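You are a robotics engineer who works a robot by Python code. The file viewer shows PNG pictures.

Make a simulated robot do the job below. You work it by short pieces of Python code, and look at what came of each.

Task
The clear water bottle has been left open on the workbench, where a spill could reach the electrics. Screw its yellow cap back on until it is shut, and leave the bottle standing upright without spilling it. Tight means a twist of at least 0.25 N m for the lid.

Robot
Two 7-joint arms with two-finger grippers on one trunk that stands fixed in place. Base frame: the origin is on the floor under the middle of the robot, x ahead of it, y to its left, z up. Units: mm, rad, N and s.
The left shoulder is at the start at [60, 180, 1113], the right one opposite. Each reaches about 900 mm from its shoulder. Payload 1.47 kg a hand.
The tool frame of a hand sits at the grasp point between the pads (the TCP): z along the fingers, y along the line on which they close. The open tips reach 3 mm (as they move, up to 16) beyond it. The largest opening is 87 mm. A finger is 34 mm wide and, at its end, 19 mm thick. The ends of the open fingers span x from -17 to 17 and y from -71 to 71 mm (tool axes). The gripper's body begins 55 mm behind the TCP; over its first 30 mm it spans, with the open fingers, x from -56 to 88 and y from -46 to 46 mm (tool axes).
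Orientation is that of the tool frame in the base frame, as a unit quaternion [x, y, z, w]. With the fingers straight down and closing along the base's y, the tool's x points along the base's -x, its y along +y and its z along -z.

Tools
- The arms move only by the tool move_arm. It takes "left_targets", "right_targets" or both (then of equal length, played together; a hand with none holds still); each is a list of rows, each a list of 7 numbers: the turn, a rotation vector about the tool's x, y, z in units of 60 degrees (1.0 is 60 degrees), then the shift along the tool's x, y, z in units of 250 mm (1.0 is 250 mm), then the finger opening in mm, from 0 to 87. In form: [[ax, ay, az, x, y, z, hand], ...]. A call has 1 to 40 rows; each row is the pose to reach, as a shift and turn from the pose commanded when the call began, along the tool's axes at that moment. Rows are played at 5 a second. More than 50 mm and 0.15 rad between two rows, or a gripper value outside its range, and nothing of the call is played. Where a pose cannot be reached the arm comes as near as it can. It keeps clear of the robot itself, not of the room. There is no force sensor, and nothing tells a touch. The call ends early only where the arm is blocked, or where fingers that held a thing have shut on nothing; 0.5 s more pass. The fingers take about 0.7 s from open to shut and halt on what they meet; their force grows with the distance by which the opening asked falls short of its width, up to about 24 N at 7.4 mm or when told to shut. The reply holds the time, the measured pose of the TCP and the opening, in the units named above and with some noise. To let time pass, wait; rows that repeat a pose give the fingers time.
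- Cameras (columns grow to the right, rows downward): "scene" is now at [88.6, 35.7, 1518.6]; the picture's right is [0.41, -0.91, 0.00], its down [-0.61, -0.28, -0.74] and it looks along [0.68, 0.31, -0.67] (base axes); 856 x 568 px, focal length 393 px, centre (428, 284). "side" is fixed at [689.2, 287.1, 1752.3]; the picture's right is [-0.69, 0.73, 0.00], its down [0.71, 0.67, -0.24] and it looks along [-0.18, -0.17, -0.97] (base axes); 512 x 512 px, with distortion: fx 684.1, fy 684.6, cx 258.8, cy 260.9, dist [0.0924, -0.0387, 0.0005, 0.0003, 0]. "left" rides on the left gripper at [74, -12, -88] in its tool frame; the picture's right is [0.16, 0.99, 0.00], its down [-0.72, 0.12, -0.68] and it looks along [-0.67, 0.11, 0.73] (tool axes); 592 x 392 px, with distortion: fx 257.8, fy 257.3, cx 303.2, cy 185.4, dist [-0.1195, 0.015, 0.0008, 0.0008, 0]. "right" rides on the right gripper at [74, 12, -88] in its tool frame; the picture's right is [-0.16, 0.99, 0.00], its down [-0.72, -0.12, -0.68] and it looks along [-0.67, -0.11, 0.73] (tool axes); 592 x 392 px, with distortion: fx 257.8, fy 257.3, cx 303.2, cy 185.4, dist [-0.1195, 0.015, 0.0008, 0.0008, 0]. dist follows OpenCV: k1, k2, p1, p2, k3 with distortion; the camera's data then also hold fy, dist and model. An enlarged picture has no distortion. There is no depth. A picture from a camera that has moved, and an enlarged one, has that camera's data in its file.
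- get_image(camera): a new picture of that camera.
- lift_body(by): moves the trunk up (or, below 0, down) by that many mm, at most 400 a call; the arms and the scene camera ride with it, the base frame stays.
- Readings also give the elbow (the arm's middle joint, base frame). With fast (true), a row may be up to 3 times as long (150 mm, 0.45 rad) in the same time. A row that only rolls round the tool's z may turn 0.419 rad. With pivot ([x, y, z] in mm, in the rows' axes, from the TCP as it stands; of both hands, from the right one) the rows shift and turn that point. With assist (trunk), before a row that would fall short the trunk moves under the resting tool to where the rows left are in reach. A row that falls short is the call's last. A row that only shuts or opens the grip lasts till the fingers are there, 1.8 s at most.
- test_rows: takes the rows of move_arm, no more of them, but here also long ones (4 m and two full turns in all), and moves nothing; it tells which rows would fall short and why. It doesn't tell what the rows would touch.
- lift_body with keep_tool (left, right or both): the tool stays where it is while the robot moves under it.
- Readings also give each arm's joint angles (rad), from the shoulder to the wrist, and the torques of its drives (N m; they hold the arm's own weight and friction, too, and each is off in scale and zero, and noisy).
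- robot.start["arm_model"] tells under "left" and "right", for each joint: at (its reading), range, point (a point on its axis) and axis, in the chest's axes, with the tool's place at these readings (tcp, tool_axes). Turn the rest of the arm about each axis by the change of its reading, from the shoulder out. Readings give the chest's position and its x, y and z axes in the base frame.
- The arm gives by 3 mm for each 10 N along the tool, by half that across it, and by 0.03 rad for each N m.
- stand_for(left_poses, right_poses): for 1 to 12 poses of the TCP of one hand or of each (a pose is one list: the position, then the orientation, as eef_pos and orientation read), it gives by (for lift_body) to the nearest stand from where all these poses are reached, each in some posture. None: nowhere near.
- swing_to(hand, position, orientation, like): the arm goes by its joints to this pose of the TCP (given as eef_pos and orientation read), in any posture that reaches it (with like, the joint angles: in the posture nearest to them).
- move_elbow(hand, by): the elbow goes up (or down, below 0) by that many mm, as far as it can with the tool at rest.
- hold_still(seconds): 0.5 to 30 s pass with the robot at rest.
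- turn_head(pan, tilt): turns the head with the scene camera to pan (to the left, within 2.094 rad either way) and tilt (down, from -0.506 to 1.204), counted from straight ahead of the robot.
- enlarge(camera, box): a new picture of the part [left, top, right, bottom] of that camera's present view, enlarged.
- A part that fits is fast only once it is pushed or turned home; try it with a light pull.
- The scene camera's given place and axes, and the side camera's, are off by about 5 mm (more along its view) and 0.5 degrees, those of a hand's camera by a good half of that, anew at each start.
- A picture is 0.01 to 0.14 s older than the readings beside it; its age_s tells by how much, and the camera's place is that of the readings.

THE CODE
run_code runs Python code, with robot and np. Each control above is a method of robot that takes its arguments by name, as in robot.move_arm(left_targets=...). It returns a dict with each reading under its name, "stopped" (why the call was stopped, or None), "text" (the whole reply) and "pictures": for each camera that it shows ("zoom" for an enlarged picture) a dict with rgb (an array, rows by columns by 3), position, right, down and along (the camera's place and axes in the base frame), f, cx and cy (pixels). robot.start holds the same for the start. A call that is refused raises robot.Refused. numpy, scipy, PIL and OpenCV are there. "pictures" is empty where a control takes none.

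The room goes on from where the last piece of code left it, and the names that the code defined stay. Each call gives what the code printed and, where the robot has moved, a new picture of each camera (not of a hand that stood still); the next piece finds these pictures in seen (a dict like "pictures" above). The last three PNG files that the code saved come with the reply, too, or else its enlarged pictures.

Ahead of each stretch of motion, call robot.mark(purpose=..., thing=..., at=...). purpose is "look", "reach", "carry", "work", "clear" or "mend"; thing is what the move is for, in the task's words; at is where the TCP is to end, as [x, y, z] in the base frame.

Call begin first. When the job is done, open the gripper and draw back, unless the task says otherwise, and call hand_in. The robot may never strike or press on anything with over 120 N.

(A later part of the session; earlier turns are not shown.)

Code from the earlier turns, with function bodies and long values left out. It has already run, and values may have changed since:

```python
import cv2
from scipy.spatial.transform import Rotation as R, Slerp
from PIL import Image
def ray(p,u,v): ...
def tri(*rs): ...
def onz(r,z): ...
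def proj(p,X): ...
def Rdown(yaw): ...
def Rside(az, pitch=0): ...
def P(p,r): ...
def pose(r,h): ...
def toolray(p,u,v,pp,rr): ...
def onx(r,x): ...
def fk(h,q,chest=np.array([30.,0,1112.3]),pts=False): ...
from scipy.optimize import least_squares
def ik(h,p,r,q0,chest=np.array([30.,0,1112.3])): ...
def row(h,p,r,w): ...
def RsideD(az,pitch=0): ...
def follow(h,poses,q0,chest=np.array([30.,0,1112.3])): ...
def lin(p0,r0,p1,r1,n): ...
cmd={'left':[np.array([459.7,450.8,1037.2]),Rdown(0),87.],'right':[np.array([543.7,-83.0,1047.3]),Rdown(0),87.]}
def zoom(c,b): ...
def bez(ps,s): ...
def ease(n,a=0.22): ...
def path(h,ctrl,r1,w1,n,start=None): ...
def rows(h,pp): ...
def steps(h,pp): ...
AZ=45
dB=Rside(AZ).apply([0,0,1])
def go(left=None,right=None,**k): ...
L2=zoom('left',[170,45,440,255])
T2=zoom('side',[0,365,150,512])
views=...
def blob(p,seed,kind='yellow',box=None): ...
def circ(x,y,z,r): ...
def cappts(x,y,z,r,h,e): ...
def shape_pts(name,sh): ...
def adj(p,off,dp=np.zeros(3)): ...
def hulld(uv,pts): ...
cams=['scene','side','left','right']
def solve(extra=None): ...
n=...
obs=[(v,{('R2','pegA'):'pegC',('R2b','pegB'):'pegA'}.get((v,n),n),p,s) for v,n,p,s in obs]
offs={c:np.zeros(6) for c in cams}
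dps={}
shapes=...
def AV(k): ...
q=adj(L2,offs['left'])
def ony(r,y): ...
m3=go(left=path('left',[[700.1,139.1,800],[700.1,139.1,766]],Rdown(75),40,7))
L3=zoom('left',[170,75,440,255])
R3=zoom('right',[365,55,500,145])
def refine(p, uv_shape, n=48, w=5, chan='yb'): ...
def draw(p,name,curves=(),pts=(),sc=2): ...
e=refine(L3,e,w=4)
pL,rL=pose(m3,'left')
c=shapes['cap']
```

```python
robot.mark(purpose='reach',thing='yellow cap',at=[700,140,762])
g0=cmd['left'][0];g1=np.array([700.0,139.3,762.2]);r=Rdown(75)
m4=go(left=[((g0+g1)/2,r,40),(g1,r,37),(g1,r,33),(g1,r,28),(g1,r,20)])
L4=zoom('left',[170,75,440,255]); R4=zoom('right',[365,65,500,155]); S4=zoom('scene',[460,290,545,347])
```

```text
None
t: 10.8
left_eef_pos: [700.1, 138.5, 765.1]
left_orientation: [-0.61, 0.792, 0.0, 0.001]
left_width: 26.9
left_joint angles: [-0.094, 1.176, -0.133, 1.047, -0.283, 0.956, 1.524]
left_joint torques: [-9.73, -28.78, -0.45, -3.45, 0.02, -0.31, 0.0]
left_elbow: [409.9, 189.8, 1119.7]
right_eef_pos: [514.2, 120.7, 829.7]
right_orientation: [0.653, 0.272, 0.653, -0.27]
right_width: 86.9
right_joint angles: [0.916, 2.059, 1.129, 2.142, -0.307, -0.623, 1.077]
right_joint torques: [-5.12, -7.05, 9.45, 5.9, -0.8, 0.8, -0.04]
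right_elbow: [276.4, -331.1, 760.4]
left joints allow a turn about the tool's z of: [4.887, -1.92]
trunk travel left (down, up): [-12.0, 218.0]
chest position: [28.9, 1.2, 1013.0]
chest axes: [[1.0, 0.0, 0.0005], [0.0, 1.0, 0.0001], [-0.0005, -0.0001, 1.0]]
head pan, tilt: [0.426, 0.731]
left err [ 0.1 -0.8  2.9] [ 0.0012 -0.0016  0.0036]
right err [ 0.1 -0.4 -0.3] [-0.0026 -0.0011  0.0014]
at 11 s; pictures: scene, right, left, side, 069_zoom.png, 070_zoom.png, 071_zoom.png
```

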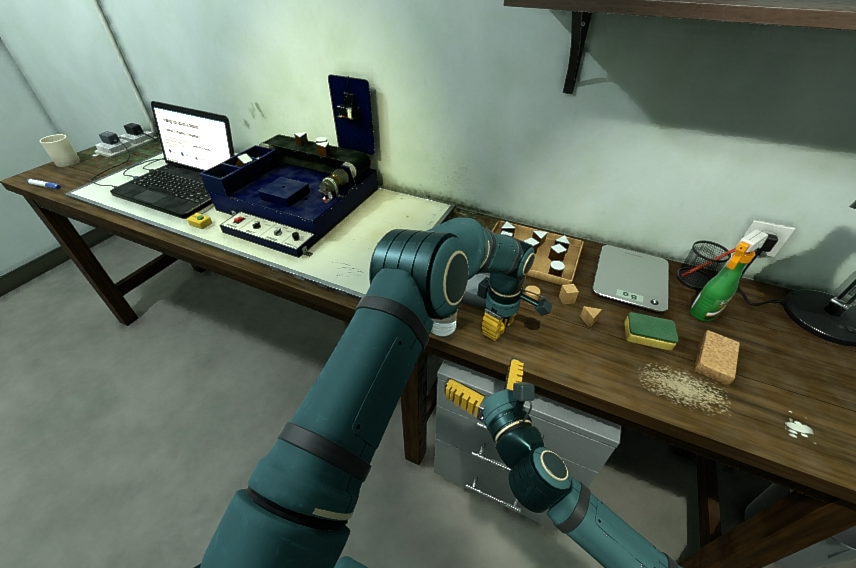

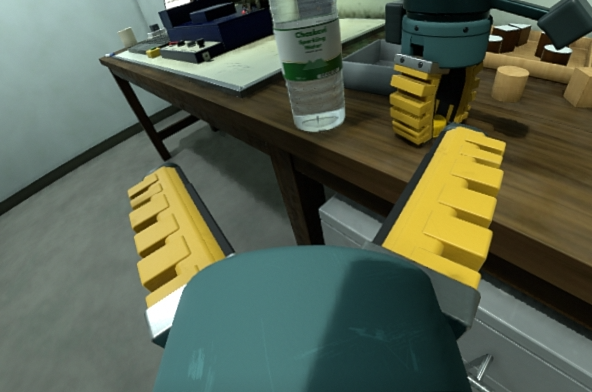

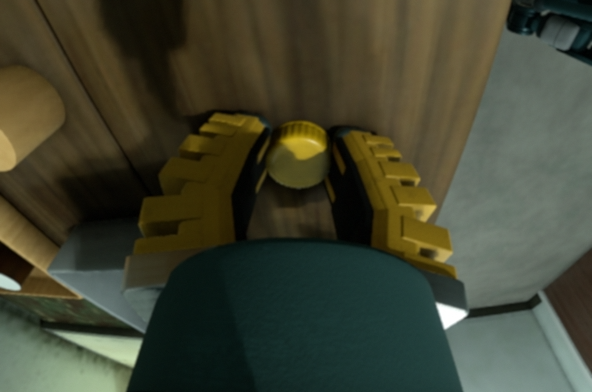

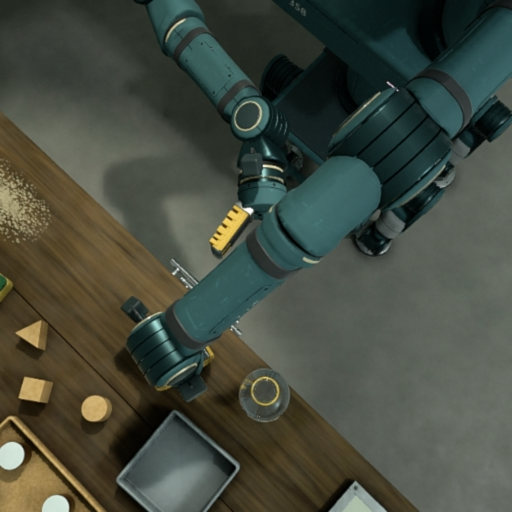

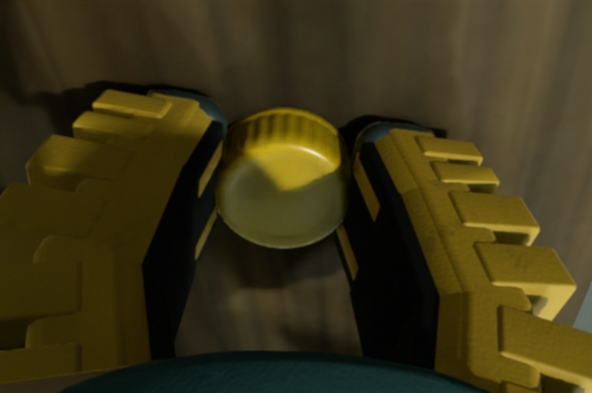

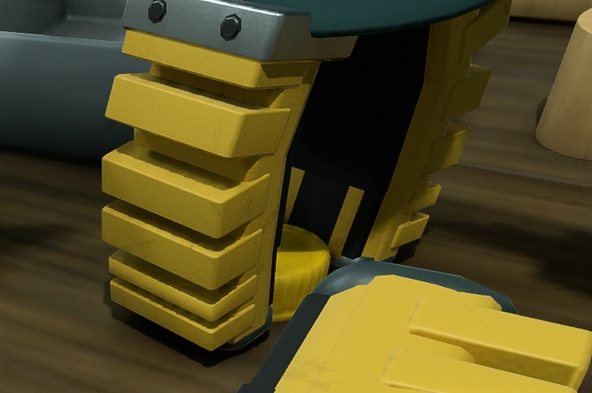

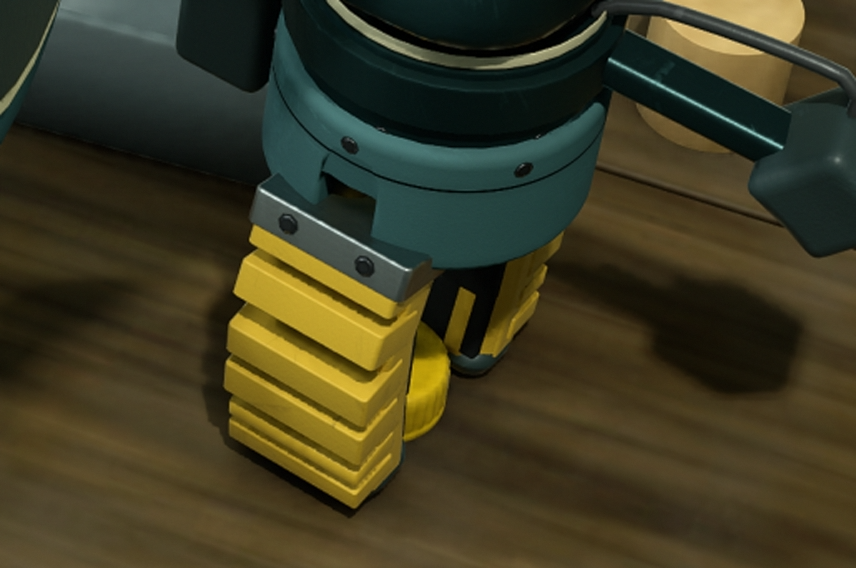

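```python
NK=shapes['neck'][:3].copy()
pl=path('left',[[700,139,900],[702,135,1045],[NK[0],NK[1],1022]],Rdown(160),16,22)
pl=[(p,r,16.) for p,r,w in pl]
tgt=np.r_[NK[:2]+3*dB[:2]+[-0.4,0.4],830]
pr=[tuple(cmd['right'])]*5+path('right',[tgt-dB*90,tgt],Rside(AZ),87,17)
for a,b in zip(pl,pr): print(a[0].round(),round(np.linalg.norm(a[0][:2]-NK[:2])),b[0].round())
print(steps('left',pl),steps('right',pr))
t=robot.test_rows(left_targets=rows('left',pl),right_targets=rows('right',pr))['text'];print(t)
ok=all(np.linalg.norm(a[0][:2]-NK[:2])>80 or a[0][2]>990 for a in pl);print(ok)
if ok and t.startswith('every row is in reach'):
    robot.mark(purpose='carry',thing='yellow cap',at=[float(NK[0]),float(NK[1]),972])
    m5=go(pl,pr);V5=m5['pictures']
    L5=zoom('left',[200,60,400,200]); S5=zoom('scene',[395,215,500,285]); R5=zoom('right',[100,0,520,280])
```

```text
[700. 139. 766.] 126 [514. 121. 830.]
[700. 139. 776.] 126 [514. 121. 830.]
[700. 139. 793.] 126 [514. 121. 830.]
[700. 139. 813.] 126 [514. 121. 830.]
[700. 140. 835.] 126 [514. 121. 830.]
[700. 140. 856.] 125 [516. 123. 830.]
[699. 141. 877.] 124 [523. 129. 830.]
[699. 143. 898.] 123 [532. 138. 830.]
[698. 145. 917.] 120 [542. 148. 830.]
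[697. 148. 935.] 117 [553. 158. 830.]
[695. 152. 952.] 112 [563. 168. 830.]
[693. 157. 968.] 107 [573. 178. 830.]
[690. 164. 982.] 100 [583. 188. 830.]
[687. 171. 995.] 92 [593. 198. 830.]
[ 684.  181. 1005.] 82 [603. 207. 830.]
[ 680.  191. 1013.] 70 [613. 217. 830.]
[ 675.  204. 1020.] 57 [622. 226. 830.]
[ 669.  218. 1023.] 42 [631. 235. 830.]
[ 663.  232. 1024.] 26 [641. 244. 830.]
[ 658.  245. 1024.] 13 [648. 252. 830.]
[ 655.  254. 1023.] 3 [654. 257. 830.]
[ 654.  257. 1022.] 0 [655. 259. 830.]
(np.float64(21.85504020445519), 0.0802668493611347) (np.float64(14.524950616914452), 8.326672684688674e-17)
every row is in reach
True
None
t: 15.6
left_eef_pos: [653.5, 257.3, 1021.8]
left_orientation: [0.985, -0.174, 0.0, 0.0]
left_width: 23.5
left_joint angles: [-0.251, 0.719, -0.48, 1.133, -0.04, 1.307, 2.684]
left_joint torques: [-9.47, -25.88, -1.12, -5.88, 0.06, 0.01, -0.07]
left_elbow: [322.2, 220.8, 1267.3]
right_eef_pos: [656.9, 257.2, 828.9]
right_orientation: [0.654, 0.271, 0.653, -0.269]
right_width: 86.9
right_joint angles: [0.26, 1.868, 1.143, 1.421, -0.546, -0.536, 1.791]
right_joint torques: [-7.73, -14.42, 12.4, 3.07, -0.68, -0.36, -0.06]
right_elbow: [401.2, -190.7, 880.7]
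left joints allow a turn about the tool's z of: [6.109, -0.698]
right joints allow a turn about the tool's z of: [1.571, -6.283]
trunk travel left (down, up): [-12.0, 218.0]
chest position: [29.5, 1.4, 1013.6]
chest axes: [[1.0, 0.0, -0.0001], [0.0, 1.0, -0.0001], [0.0001, 0.0001, 1.0]]
head pan, tilt: [0.426, 0.731]
left err [-0.2  0.6 -0.2] [-0.     -0.     -0.0006]
right err [ 1.5 -2.1 -1.1] [-0.0032  0.0002 -0.0018]
at 16 s; pictures: scene, right, left, side, 075_zoom.png, 076_zoom.png, 077_zoom.png
```

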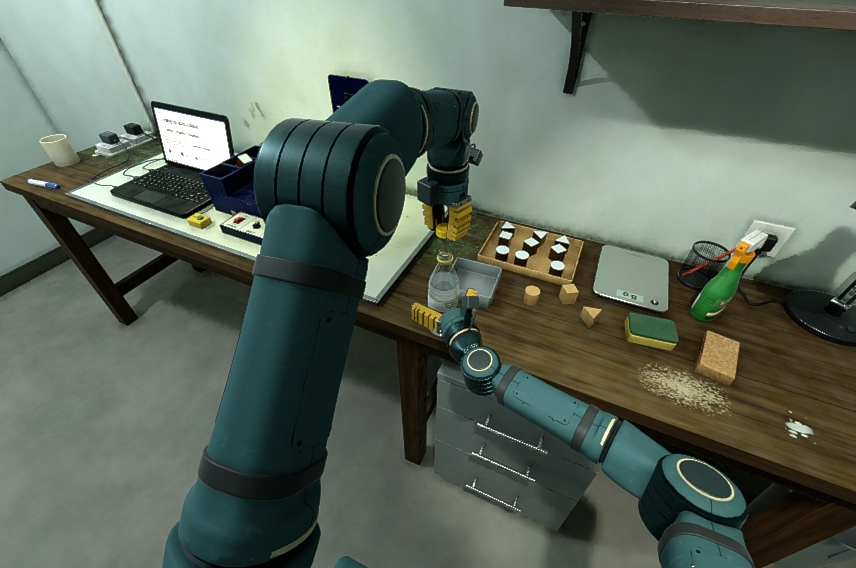

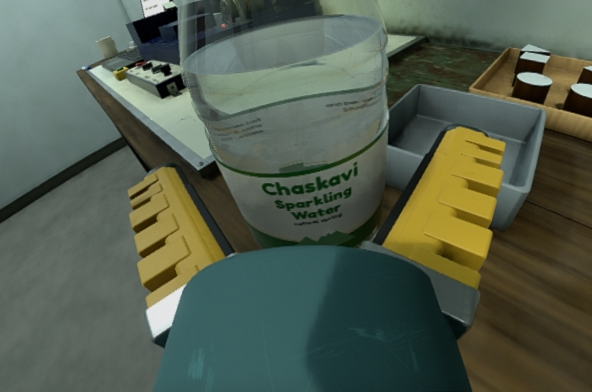

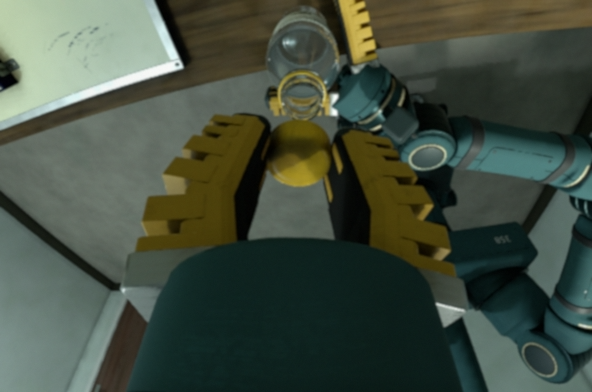

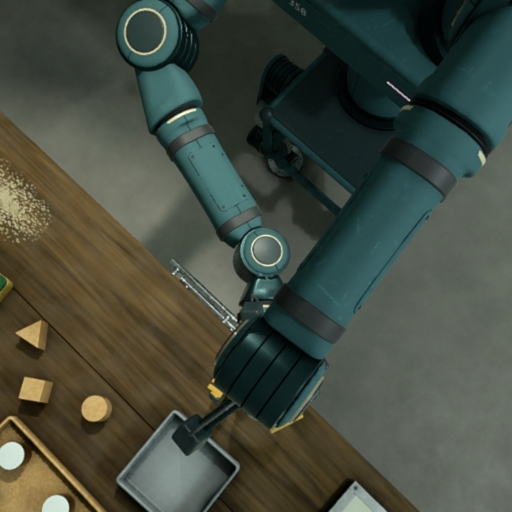

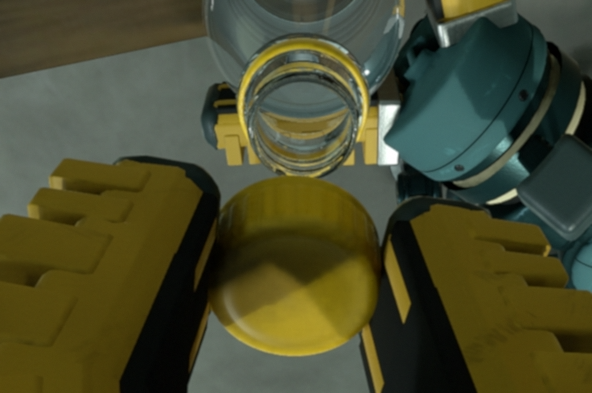

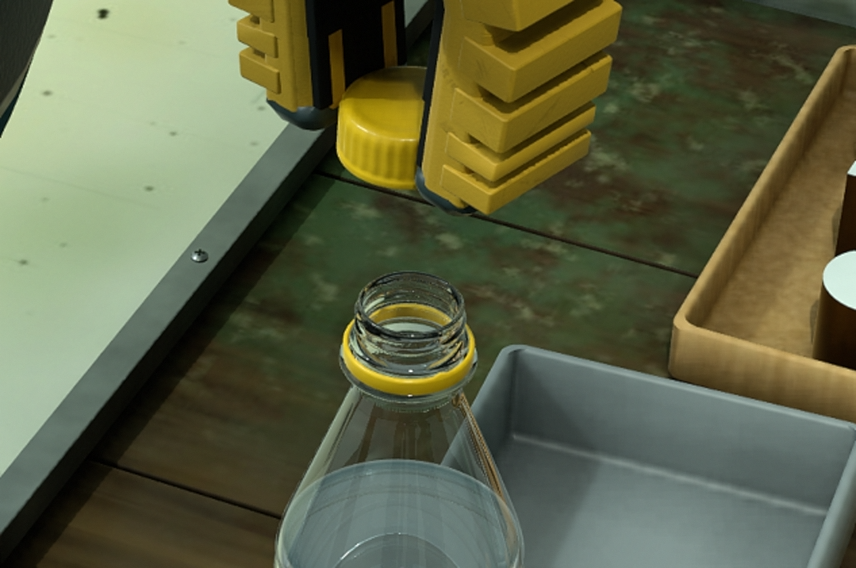

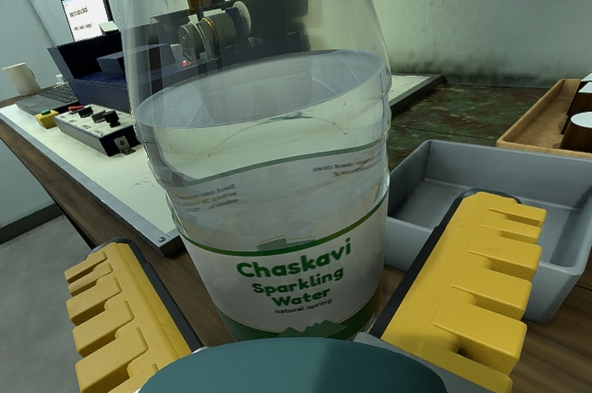

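```python
pL,rL=pose(m5,'left');pR,rR=pose(m5,'right')
views.update(L5=(L5,'left','l5'),S5=(S5,'scene','s5'),R5=(R5,'right','r5'))
for i in ('l5','s5','r5'): dps[i]=np.zeros(3)
q=AV('R5')
def axis_from_tangents(q,a,b,rad):
    o,d1=ray(q,*a);_,d2=ray(q,*b);a1=np.arctan2(d1[1],d1[0]);a2=np.arctan2(d2[1],d2[0])
    D=rad/np.sin(abs(a1-a2)/2);m=(a1+a2)/2;return o[:2]+D*np.array([np.cos(m),np.sin(m)])
for rad in (32,32.5,33):
    X=axis_from_tangents(q,(183,238),(388,200),rad);print(rad,X.round(1),rR.inv().apply(np.r_[X,830]-pR).round(1))
qq=adj(V5['right'],offs['right'])
for uv in [(375,243),(445,128),(233,250),(175,165)]: print(uv,onx(toolray(qq,*uv,pR,rR),15).round(1))
n=shapes['neck']
draw(R5,'a.png',[(proj(q,circ(n[0],n[1],z,32.5)),(0,255,255)) for z in (810,850,890)])
for k,f in (('L5','b.png'),('S5','c.png')):
    c=pL+rL.apply([0,0,2.5])
    draw(views[k][0],f,[(proj(AV(k),circ(*n[:4])),(0,255,255)),(proj(AV(k),circ(n[0],n[1],n[2]-n[5]-n[6],n[4])),(255,0,255)),(proj(AV(k),circ(c[0],c[1],c[2]-2,15.85)),(255,0,0)),(proj(AV(k),circ(c[0],c[1],c[2]-13.8,15.85)),(255,0,0))])
```

```text
32 [652.6 254.9] [ 1.1 -1.4 -4.7]
32.5 [653.4 256. ] [ 1.1 -1.6 -3.4]
33 [654.2 257. ] [ 1.1 -1.7 -2. ]
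Traceback (most recent call last):
  File "code21", line 11, in <module>
    qq=adj(V5['right'],offs['right'])
           ~~^^^^^^^^^
KeyError: 'right'
at 16 s; pictures: none, as the robot has not moved
```

```python
V5=dict(seen);print(V5.keys())
qq=adj(V5['right'],offs['right'])
for uv in [(375,243),(445,128),(233,250),(175,165)]: print(uv,onx(toolray(qq,*uv,pR,rR),15).round(1))
n=shapes['neck']
draw(R5,'a.png',[(proj(q,circ(n[0],n[1],z,32.5)),(0,255,255)) for z in (810,850,890)])
for k,f in (('L5','b.png'),('S5','c.png')):
    c=pL+rL.apply([0,0,2.5])
    draw(views[k][0],f,[(proj(AV(k),circ(*n[:4])),(0,255,255)),(proj(AV(k),circ(n[0],n[1],n[2]-n[5]-n[6],n[4])),(255,0,255)),(proj(AV(k),circ(c[0],c[1],c[2]-2,15.85)),(255,0,0)),(proj(AV(k),circ(c[0],c[1],c[2]-13.8,15.85)),(255,0,0))])
```

```text
dict_keys(['scene', 'right', 'left', 'side'])
(375, 243) [ 15.   17.8 -50.3]
(445, 128) [15.  56.6  0.1]
(233, 250) [ 15.  -21.8 -48.6]
(175, 165) [ 15.  -59.8  -1.2]
at 16 s; pictures: a.png, b.png, c.png
```

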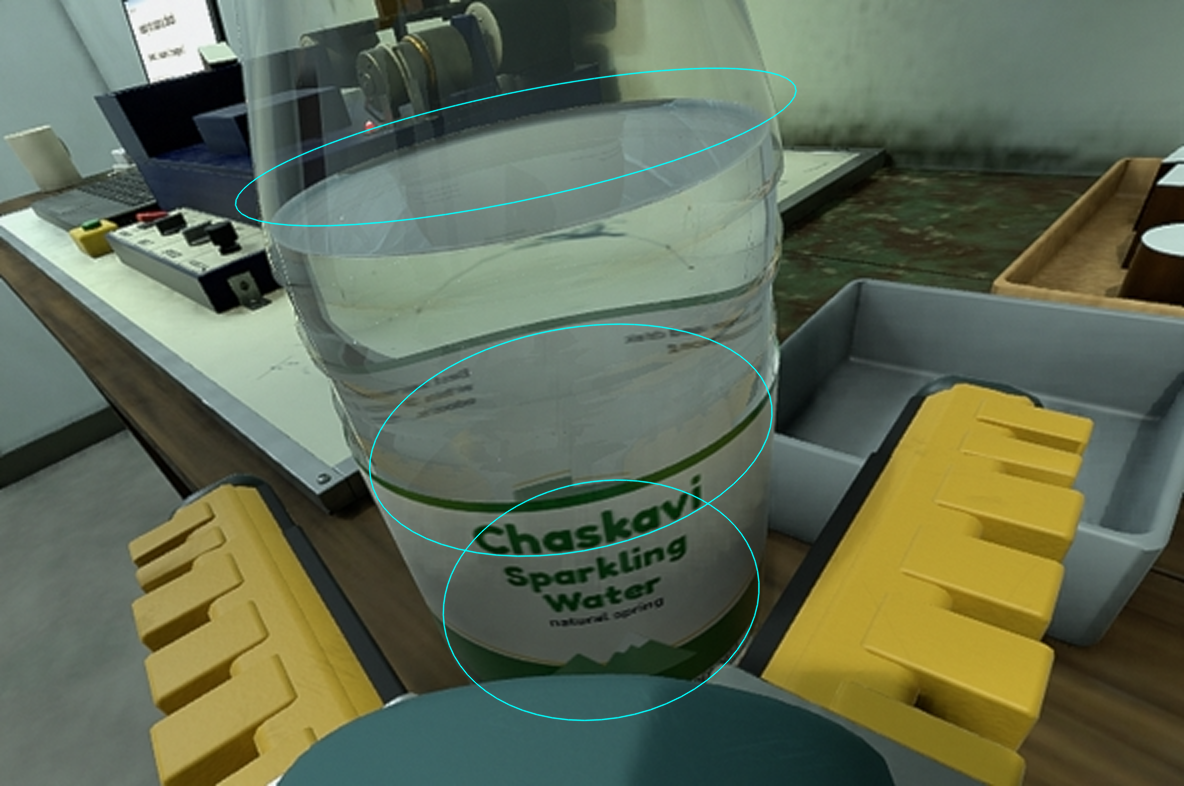

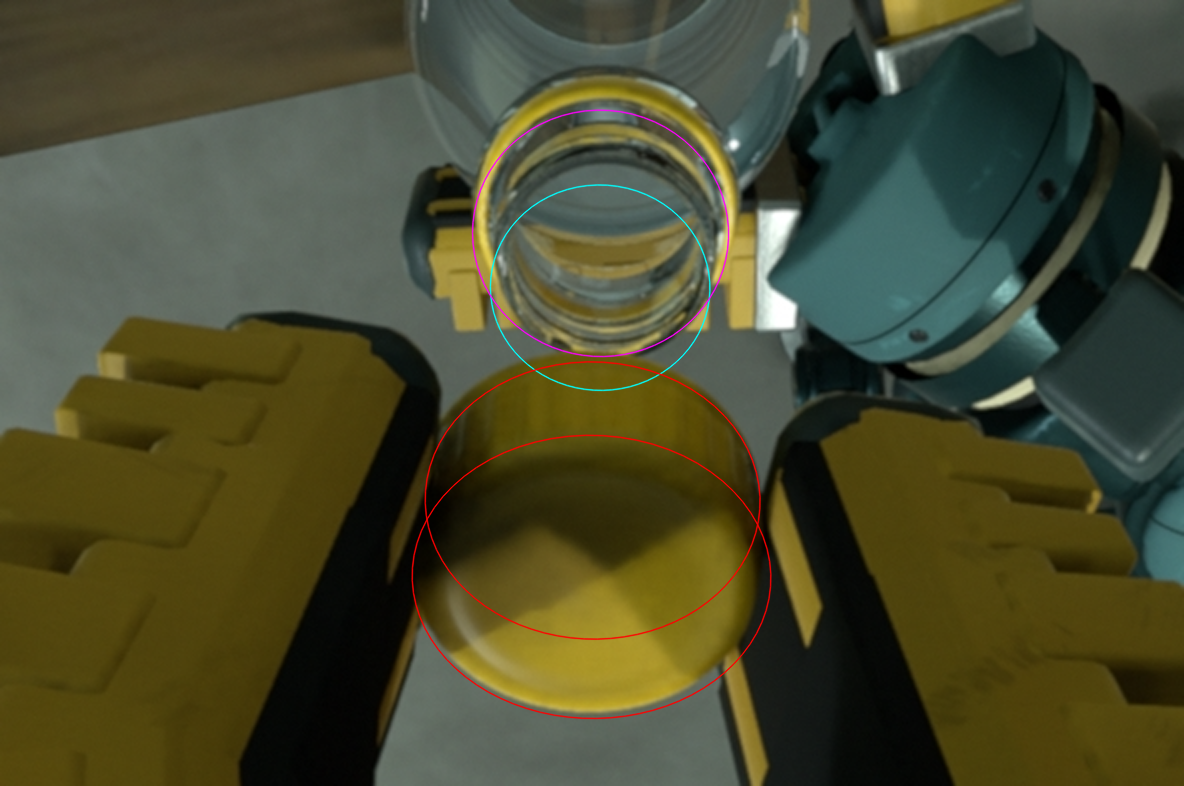

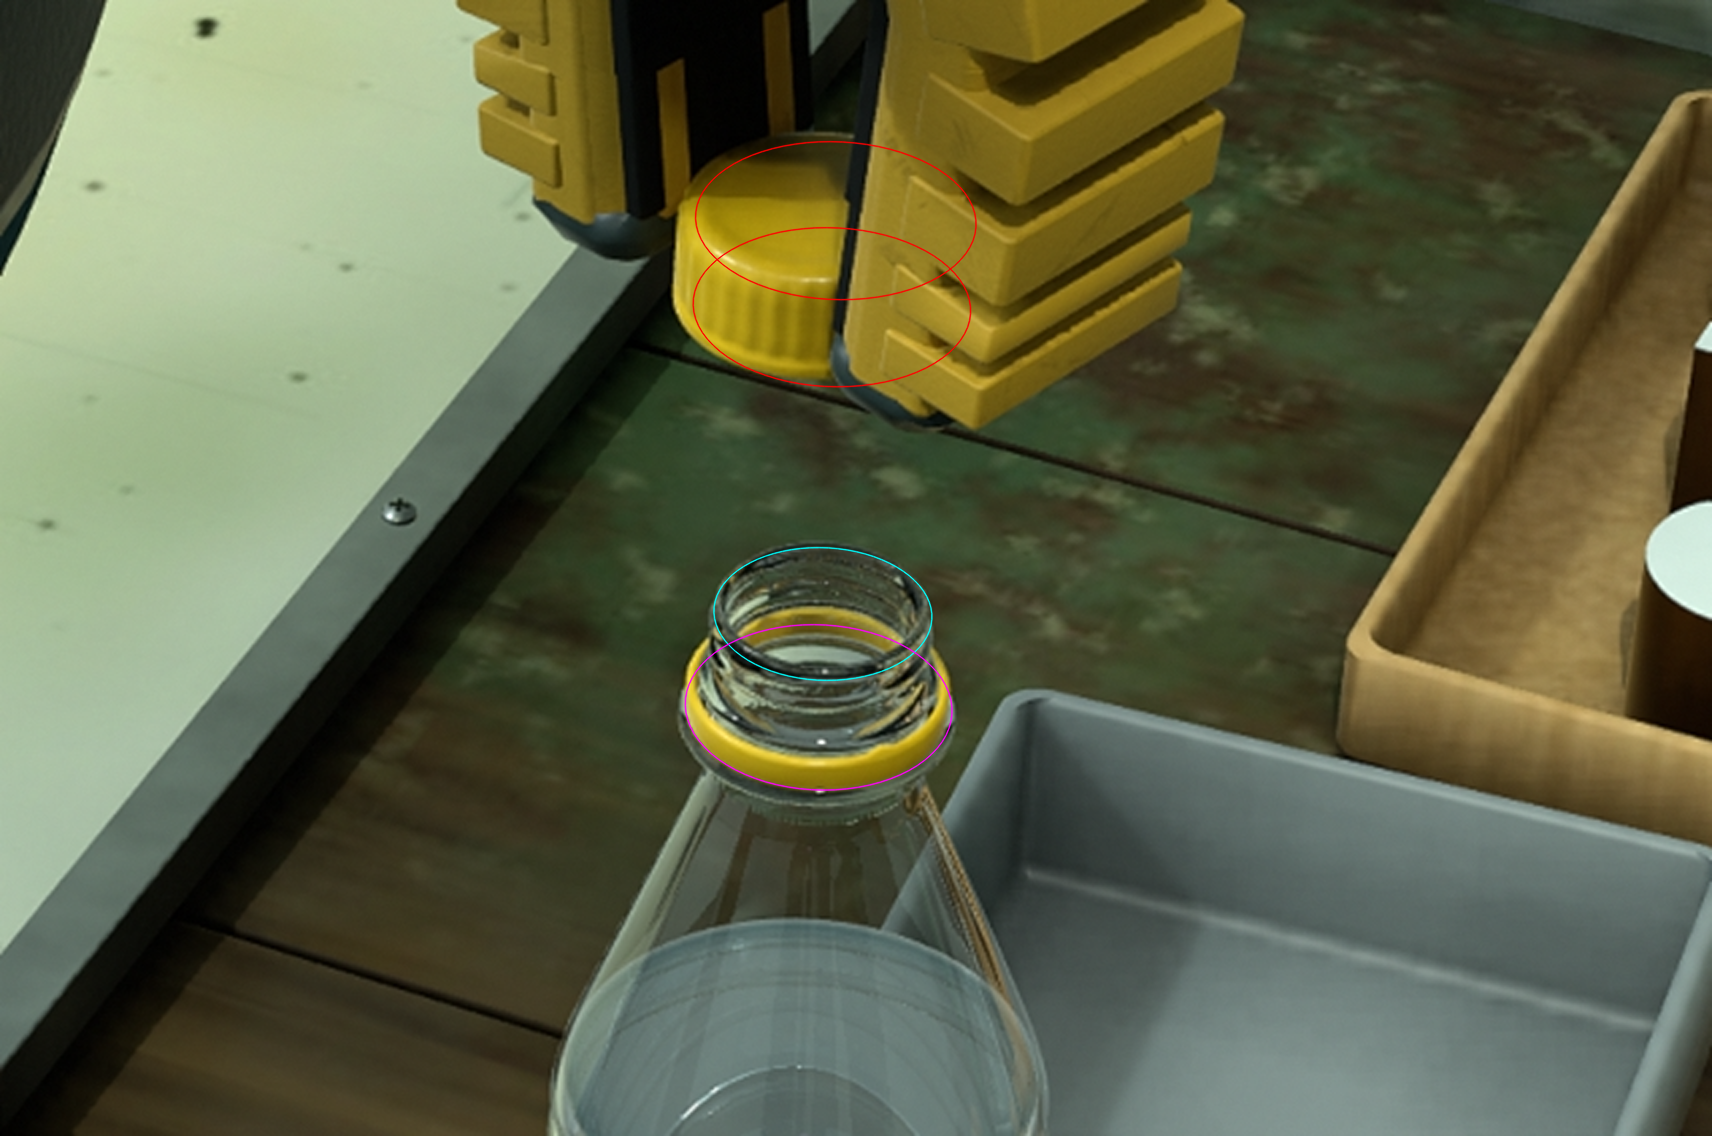

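```python
robot.mark(purpose='reach',thing='clear water bottle',at=[float(v) for v in cmd['right'][0]])
p,r,_=cmd['right']
m6=go(right=[(p,r,w) for w in (76,69,64,59,53)])
L6=zoom('left',[225,55,375,195]); S6=zoom('scene',[395,210,500,280]); R6=zoom('right',[100,0,520,280])
```

```text
None
t: 17.4
left_eef_pos: [653.6, 257.4, 1023.1]
left_orientation: [0.985, -0.175, 0.0, -0.001]
left_width: 23.5
left_joint angles: [-0.251, 0.719, -0.48, 1.133, -0.04, 1.307, 2.683]
left_joint torques: [-9.24, -26.6, -1.23, -5.72, 0.08, -0.04, -0.03]
left_elbow: [322.2, 220.8, 1267.3]
right_eef_pos: [656.7, 259.4, 830.2]
right_orientation: [0.653, 0.271, 0.654, -0.27]
right_width: 61.2
right_joint angles: [0.258, 1.869, 1.145, 1.419, -0.548, -0.538, 1.791]
right_joint torques: [-7.74, -13.96, 12.6, 3.46, -0.82, -0.29, 0.04]
right_elbow: [401.2, -189.5, 879.2]
right joints allow a turn about the tool's z of: [1.571, -6.283]
trunk travel left (down, up): [-12.0, 218.0]
chest position: [29.5, 1.3, 1013.6]
chest axes: [[1.0, 0.0, -0.0001], [0.0, 1.0, 0.0], [0.0001, 0.0, 1.0]]
head pan, tilt: [0.426, 0.731]
left err [-0.1  0.7  1.1] [ 0.002  -0.0003 -0.0026]
right err [1.3 0.1 0.2] [-0.0008 -0.0018 -0.0005]
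at 17 s; pictures: scene, right, side, 080_zoom.png, 081_zoom.png, 082_zoom.png
```

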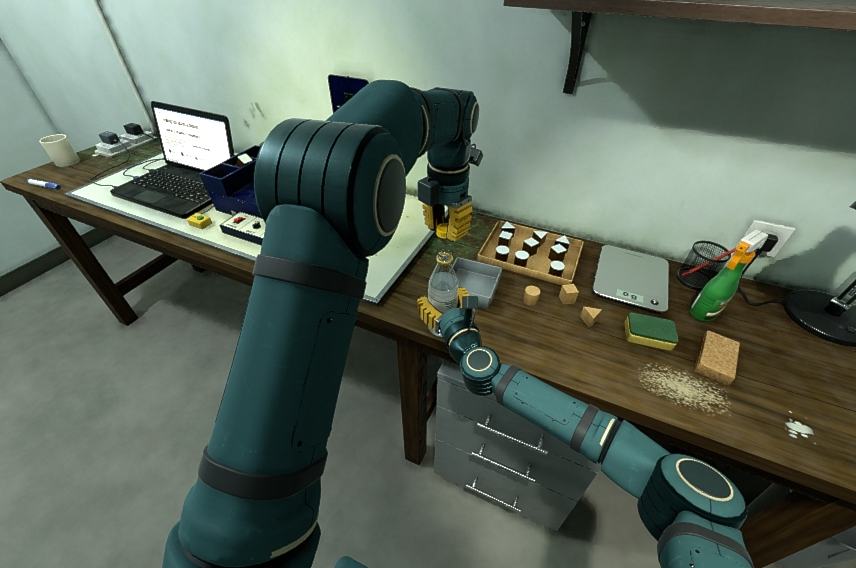

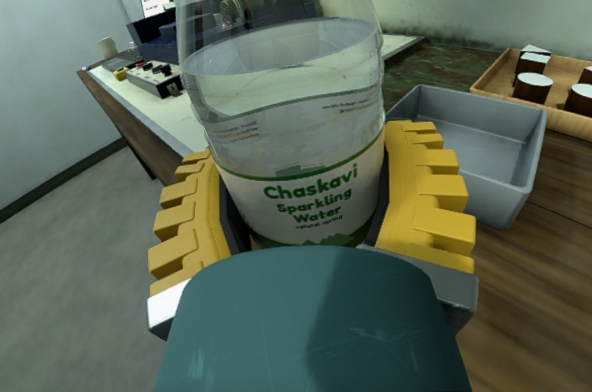

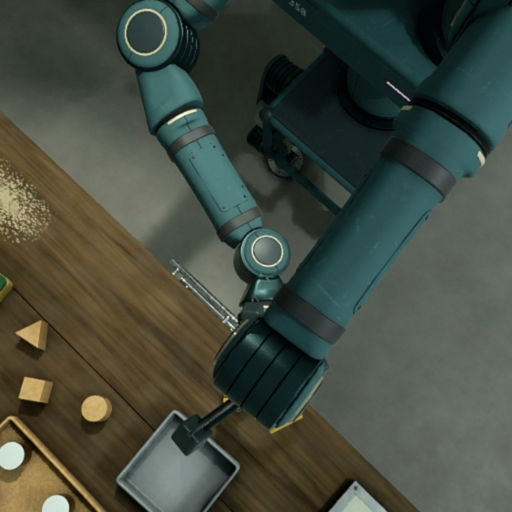

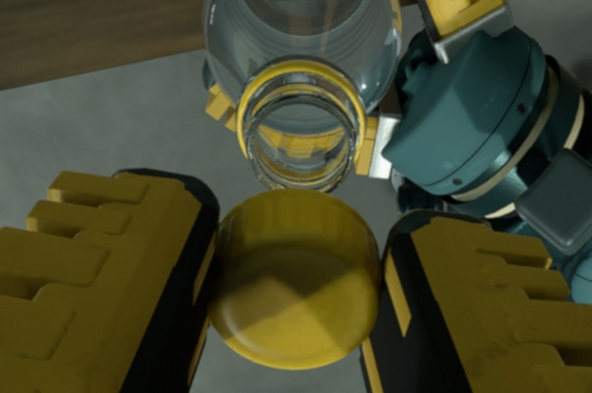

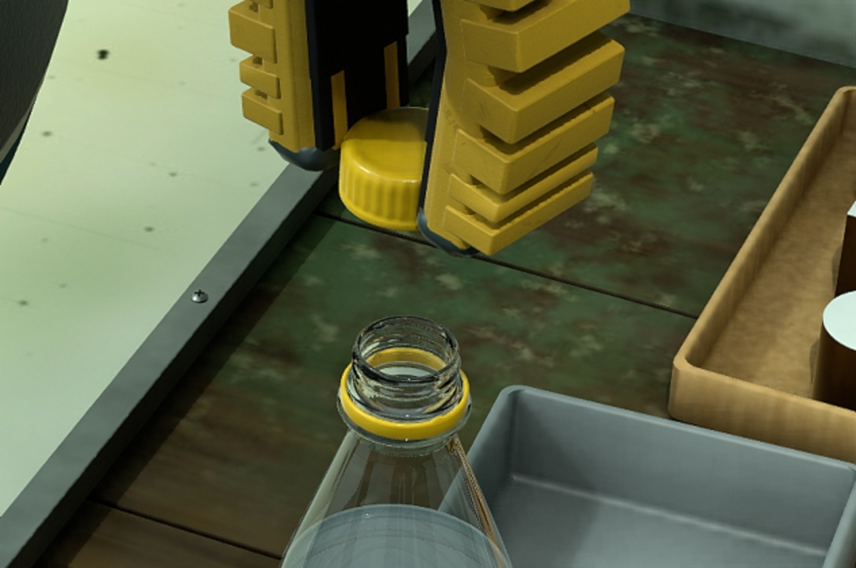

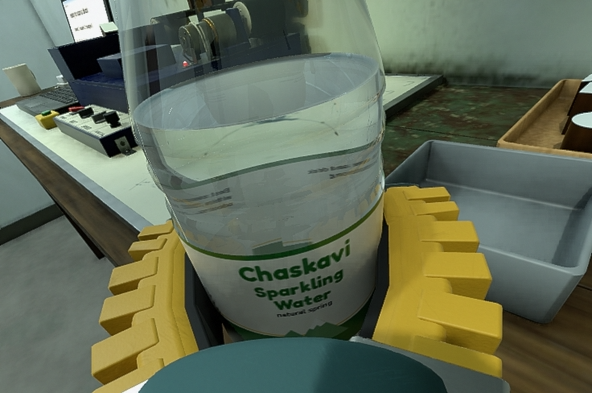

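```python
S6b=zoom('scene',[410,218,480,268]); L6b=zoom('left',[255,62,355,128])
def up(p,box,name,sc):
    im=p['rgb'][box[1]:box[3],box[0]:box[2]].astype(np.uint8);im=cv2.resize(im,None,fx=sc,fy=sc,interpolation=cv2.INTER_CUBIC)
    Image.fromarray(im).save(name)
up(L6,(190,170,400,385),'a.png',4)
Image.fromarray(S6b['rgb']).save('b.png');Image.fromarray(L6b['rgb']).save('c.png')
for p in (S6,S6b,L6,L6b,L5,S5): print(p['position'],p['along'],p['f'],p['cx'],p['cy'])
```

```text
[  88.7   35.8 1418.9] [ 0.6773  0.3076 -0.6683] 3187.5 269.8 600.5
[  88.7   35.8 1418.9] [ 0.6773  0.3076 -0.6683] 4462.5 234.9 749.8
[ 727.4  242.6 1109. ] [-0.6676  0.132  -0.7327] 690.3 305.5 366.4
[ 727.4  242.6 1109. ] [-0.6676  0.132  -0.7327] 1442.2 285.6 716.1
[ 727.5  244.  1109.4] [-0.6676  0.1307 -0.7329] 686.1 305.7 352.9
[  88.7   35.9 1418.9] [ 0.6773  0.3075 -0.6683] 3187.5 269.8 559.9
at 17 s; pictures: a.png, b.png, c.png
```

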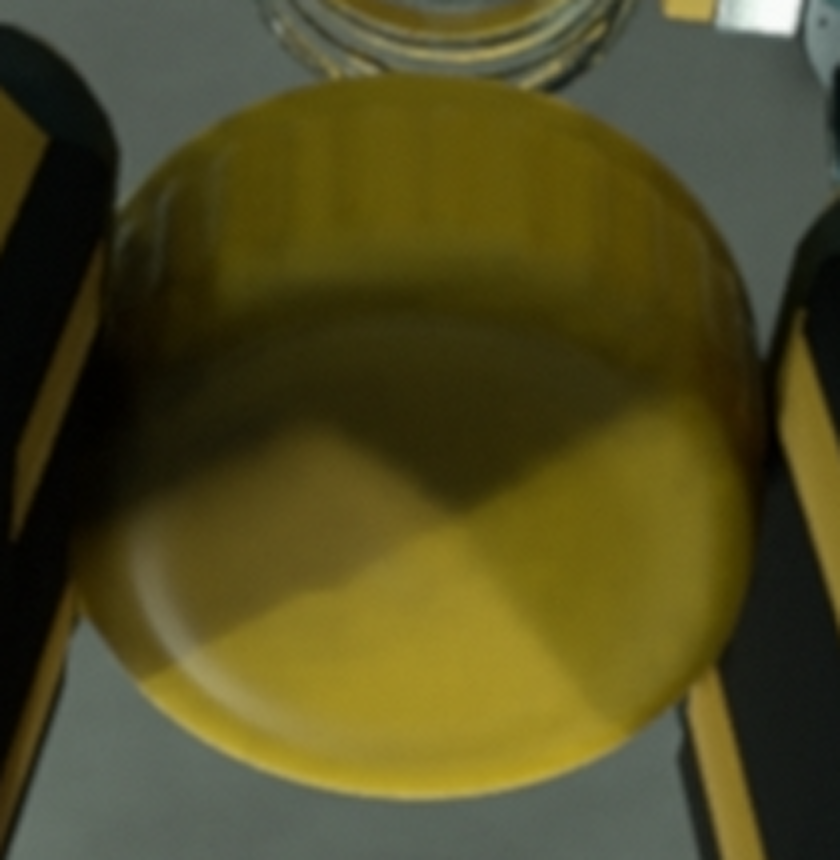

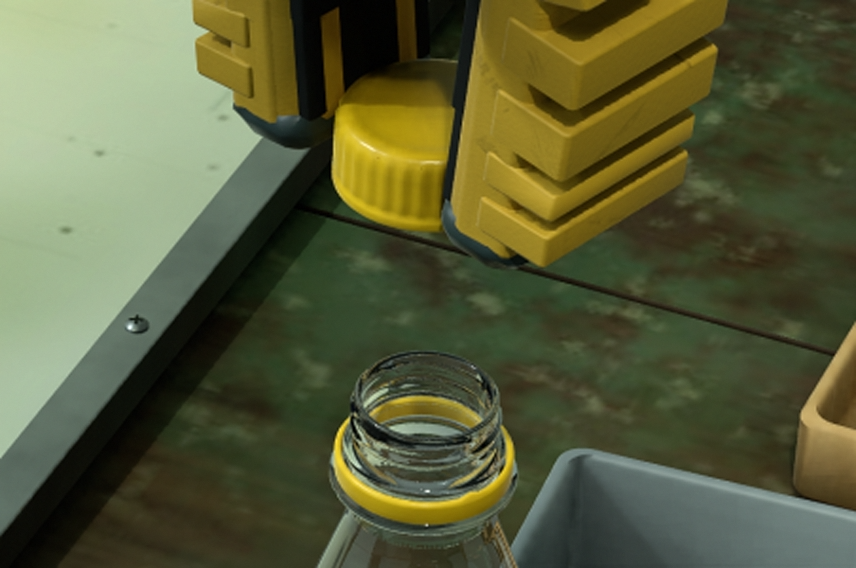

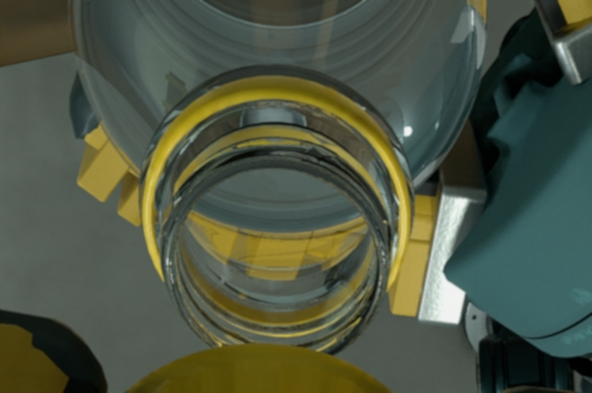

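```python
capL=np.array([(420,71),(300,87),(200,130),(125,207),(560,96),(660,158),(730,245),(762,350),(765,490),(748,600),(700,685),(620,745),(520,787),(420,800),(300,785),(200,740),(120,670),(80,590),(68,520)])/4+[190,170]-np.array([.375,.375])
o6=[(L6,'left','cap',capL,0.7),
(S6b,'scene','cap',np.array([(333,125),(332,172),(342,198),(365,217),(400,229),(430,231),(345,95),(370,74),(400,62),(430,59),(450,61)],float),1.2),
(S6b,'scene','ring',np.array([(334,455),(515,460),(424,526),(350,497),(498,500),(385,519),(465,519),(346,422),(505,428)],float),1.2),
(S6b,'scene','mouth',np.array([(351,402),(365,372),(395,356),(427,351),(462,357),(490,376),(501,403)],float),1.5),
(L6b,'left','ring',np.array([(143,215),(411,212),(277,76),(181,115),(372,115),(152,258),(400,262),(225,86),(330,86),(152,165),(402,163)],float),1.5),
(L6b,'left','mouth',np.array([(164,265),(388,262),(185,320),(210,346),(340,349),(370,318),(277,155)],float),2.5)]
def relfit(o,tilt_sig=0.05):
    def f(x,rep=False):
        cp,tl,nk,dl,sh=x[:3],x[3:5],x[5:8],x[8:11],x[11:]
        res=[dl/3,tl/tilt_sig,(sh-sh0)/shs,[(nk[2]-961.5)/1.]]
        for p,c,n,pts,sg in o:
            q=adj(p,offs[c],dl if c=='left' else np.zeros(3))
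            if n=='cap': X=R.from_rotvec([*tl,0]).apply(cappts(0,0,sh[1],*sh[:3]))+cp
            else: X=shape_pts(n,{'neck':np.r_[nk,sh[3:]]})
            e=hulld(proj(q,X),pts);res.append(e/sg)
            if rep: print(c,n,e.round(1))
        return np.concatenate(res)
    sh0=np.r_[shapes['cap'][3:],shapes['neck'][3:]];shs=np.array([.15,.5,.5,.2,.15,.8,.9])
    r=least_squares(f,np.r_[cmd['left'][0]-[0,0,16],0,0,NK,0,0,0,sh0]);f(r.x,True);x=r.x
    C=np.linalg.inv(r.jac.T@r.jac);J=np.zeros((3,len(x)));J[:,:3]=-np.eye(3);J[:,5:8]=np.eye(3)
    print('cap bottom',x[:3].round(2),'tilt',x[3:5].round(3),np.sqrt(np.diag(C))[3:5].round(3),'neck',x[5:8].round(2),'dl',x[8:11].round(1),'sh',x[11:].round(2))
    print('neck-cap',(x[5:8]-x[:3]).round(2),np.sqrt(np.diag(J@C@J.T)).round(2));return x
x=relfit(o6);x=relfit(o6,0.003)
```

```text
left cap [-0.5 -0.3  1.1  1.   0.3 -0.   0.2  1.  -1.4 -0.6  0.7 -0.6 -0.2  0.2
  0.8  1.   1.1 -0.4 -2.8]
scene cap [ 0.8  1.5 -0.9 -0.1  0.3 -0.6 -2.2 -2.1  0.4  0.9  0.1]
scene ring [-1.5 -1.1  2.  -1.4 -1.8  1.3  0.1  0.3  0.4]
scene mouth [ 1.8 -0.7  0.1  1.4  1.6 -0.6 -0.5]
left ring [ 0.5  1.1 -0.8  0.1 -0.  -0.  -0.2 -0.6  0.2 -0.9  0.3]
left mouth [-0.4 -1.5 -2.5 -1.6 -1.2 -2.5  0.6]
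cap bottom [ 653.25  258.71 1005.48] tilt [-0.026  0.024] [0.011 0.01 ] neck [653.48 257.59 960.72] dl [-1.   2.7  0.7] sh [15.74 14.07  2.72 12.7  15.77 11.96  2.93]
neck-cap [  0.24  -1.12 -44.76] [0.14 0.09 0.22]
left cap [-0.1  0.1  1.1  0.5  0.5  0.1  0.4  1.2 -2.4 -0.8  0.7 -0.2  0.3  0.6
  0.9  0.7  0.9 -0.6 -2.6]
scene cap [ 1.5  1.3 -0.5 -0.2 -0.6 -2.  -1.6 -2.5 -0.4  0.1 -0.5]
scene ring [-1.4 -0.7  2.  -1.4 -1.5  1.4  0.2  0.3  0.6]
scene mouth [ 1.9 -0.8  0.1  1.5  1.7 -0.4 -0.2]
left ring [ 0.5  0.9 -1.  -0.  -0.3 -0.1 -0.5 -0.8 -0.1 -0.9  0.1]
left mouth [-0.5 -1.8 -2.8 -1.9 -1.6 -2.9  0.7]
cap bottom [ 653.59  258.93 1005.39] tilt [-0.001  0.002] [0.003 0.003] neck [653.62 257.68 960.61] dl [-1.1  2.9  0. ] sh [15.71 13.84  2.71 12.67 15.72 11.93  3.  ]
neck-cap [ 3.000e-02 -1.250e+00 -4.478e+01] [0.11 0.07 0.22]
at 17 s; pictures: none, as the robot has not moved
```

```python
p0,r0,w0=cmd['left'];t1=p0+np.array([0.1,-1.2,-42.3])
robot.mark(purpose='carry',thing='yellow cap',at=[float(t1[0]),float(t1[1]),969])
m7=go(left=path('left',[t1+[0,0,15],t1],r0,w0,6))
L7=zoom('left',[240,95,360,195]); S7=zoom('scene',[410,225,480,275])
```

```text
None
t: 18.9
left_eef_pos: [653.0, 254.4, 980.0]
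left_orientation: [0.985, -0.175, 0.0, -0.001]
left_width: 23.5
left_joint angles: [-0.239, 0.749, -0.48, 1.208, -0.031, 1.201, 2.681]
left_joint torques: [-9.02, -27.52, -1.38, -5.5, 0.12, -0.12, -0.07]
left_elbow: [329.2, 217.5, 1256.9]
right_eef_pos: [656.6, 259.3, 830.2]
right_orientation: [0.653, 0.27, 0.653, -0.271]
right_width: 61.2
right_joint angles: [0.258, 1.868, 1.145, 1.419, -0.546, -0.538, 1.791]
right_joint torques: [-8.28, -15.06, 12.18, 2.99, -0.68, -0.27, -0.04]
right_elbow: [402.9, -190.0, 882.5]
left joints allow a turn about the tool's z of: [6.109, -0.873]
trunk travel left (down, up): [-12.0, 218.0]
chest position: [29.5, 1.3, 1013.6]
chest axes: [[1.0, 0.0, -0.0001], [0.0, 1.0, 0.0], [0.0001, 0.0, 1.0]]
head pan, tilt: [0.426, 0.731]
left err [-0.8 -1.1  0.3] [ 0.002  -0.0003 -0.0026]
right err [1.2 0.  0.2] [0.0013 0.0005 0.    ]
at 19 s; pictures: scene, right, left, side, 087_zoom.png, 088_zoom.png
```

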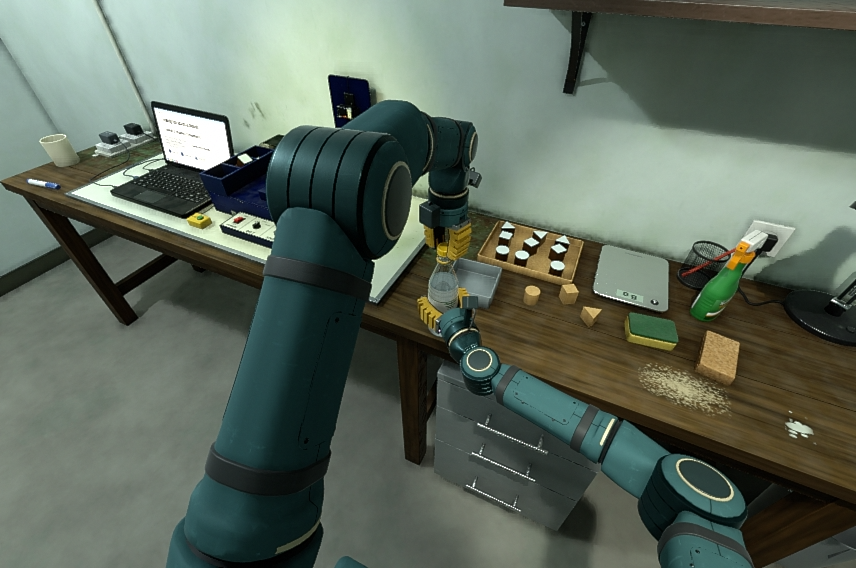

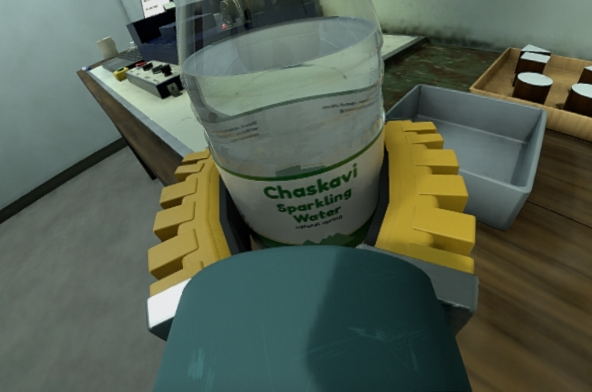

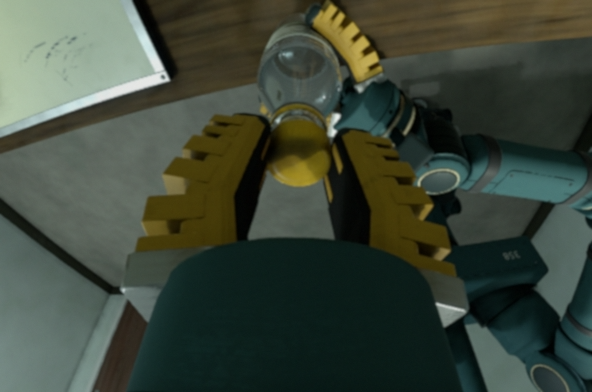

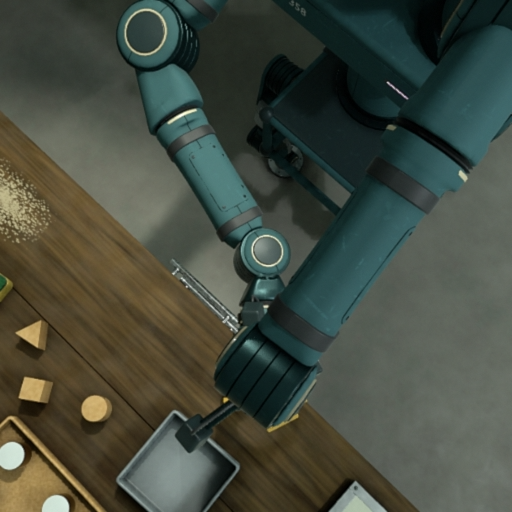

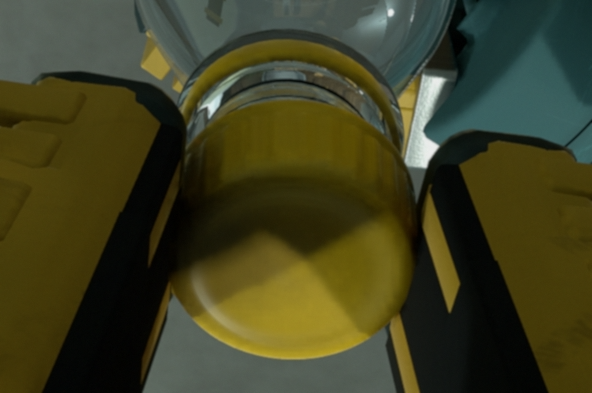

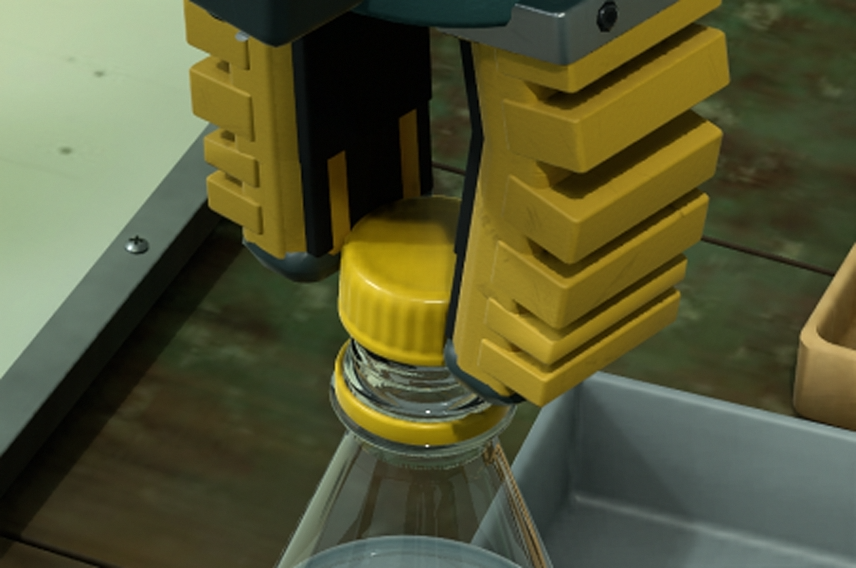

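```python
def conv(a,b,pts): return (np.array(pts,float)-[a['cx'],a['cy']])/a['f']*b['f']+[b['cx'],b['cy']]
shapes['cap'][3:]=x[11:14];shapes['neck'][3:]=x[14:]
o7=[(L7,'left','cap',conv(L6,L7,capL),1.0),
(S7,'scene','cap',np.array([(340,265),(339,308),(349,334),(372,352),(405,364),(440,366),(351,233),(377,210),(405,199),(435,196),(458,198)],float),1.2),
(S7,'scene','ring',conv(S6b,S7,o6[2][3]),1.2),(S7,'scene','mouth',conv(S6b,S7,o6[3][3]),1.5),
(L7,'left','ring',np.array([(287,39),(240,48),(205,73),(183,113),(335,49),(372,76),(395,116)],float),1.5)]
x7=relfit(o7,0.01)
q=adj(L7,offs['left'],x7[8:11]);qs=adj(S7,offs['scene'])
pL,rL=pose(m7,'left')
a=tri(ray(qs,408,115),ray(q,151,258));print('stripe +x',a,rL.inv().apply(a[0]-x7[:3]))
y=rL.inv().apply(a[0]-x7[:3])[1]
print([ony(toolray(qs,*uv,x7[:3],rL),y).round(1) for uv in [(408,115),(337,155)]])
draw(L7,'a.png',[(proj(q,circ(x7[5],x7[6],x7[7]-x7[16]-x7[17],x7[15])),(255,0,255))],np.vstack([o7[0][3],o7[4][3]]))
draw(S7,'b.png',[],np.vstack([o7[1][3],o7[2][3]]),sc=1)
```

```text
left cap [-0.4 -0.2  1.5  0.9  0.5  0.   0.5  1.6 -2.7 -0.7  1.1 -0.6 -0.1  0.3
  0.9  0.9  1.4 -0.6 -3.7]
scene cap [ 1.   1.3  0.2 -0.4 -0.2 -1.2 -1.1 -1.9 -0.3  0.3  0.6]
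scene ring [-0.6  0.3  1.6 -1.5 -1.5  0.9 -0.2  0.   0.4]
scene mouth [ 1.6 -1.3 -0.5  0.9  1.2 -0.9 -0.3]
left ring [ 0.4  0.8 -0.3 -0.9  0.  -1.1 -0.2]
cap bottom [653.62 256.73 962.41] tilt [-0.01   0.007] [0.008 0.008] neck [653.37 257.6  960.97] dl [-1.9  1.9  0.3] sh [15.61 14.24  3.06 12.72 15.56 11.72  3.52]
neck-cap [-0.25  0.87 -1.44] [0.15 0.11 0.25]
stripe +x (array([668.7, 268.3, 989.5]), [0.3, 0.3]) [ 10.16062881 -16.11203474 -27.06469314]
[array([  9.7, -16.1, -27.5]), array([ -7.5, -16.1, -27.8])]
at 19 s; pictures: a.png, b.png
```

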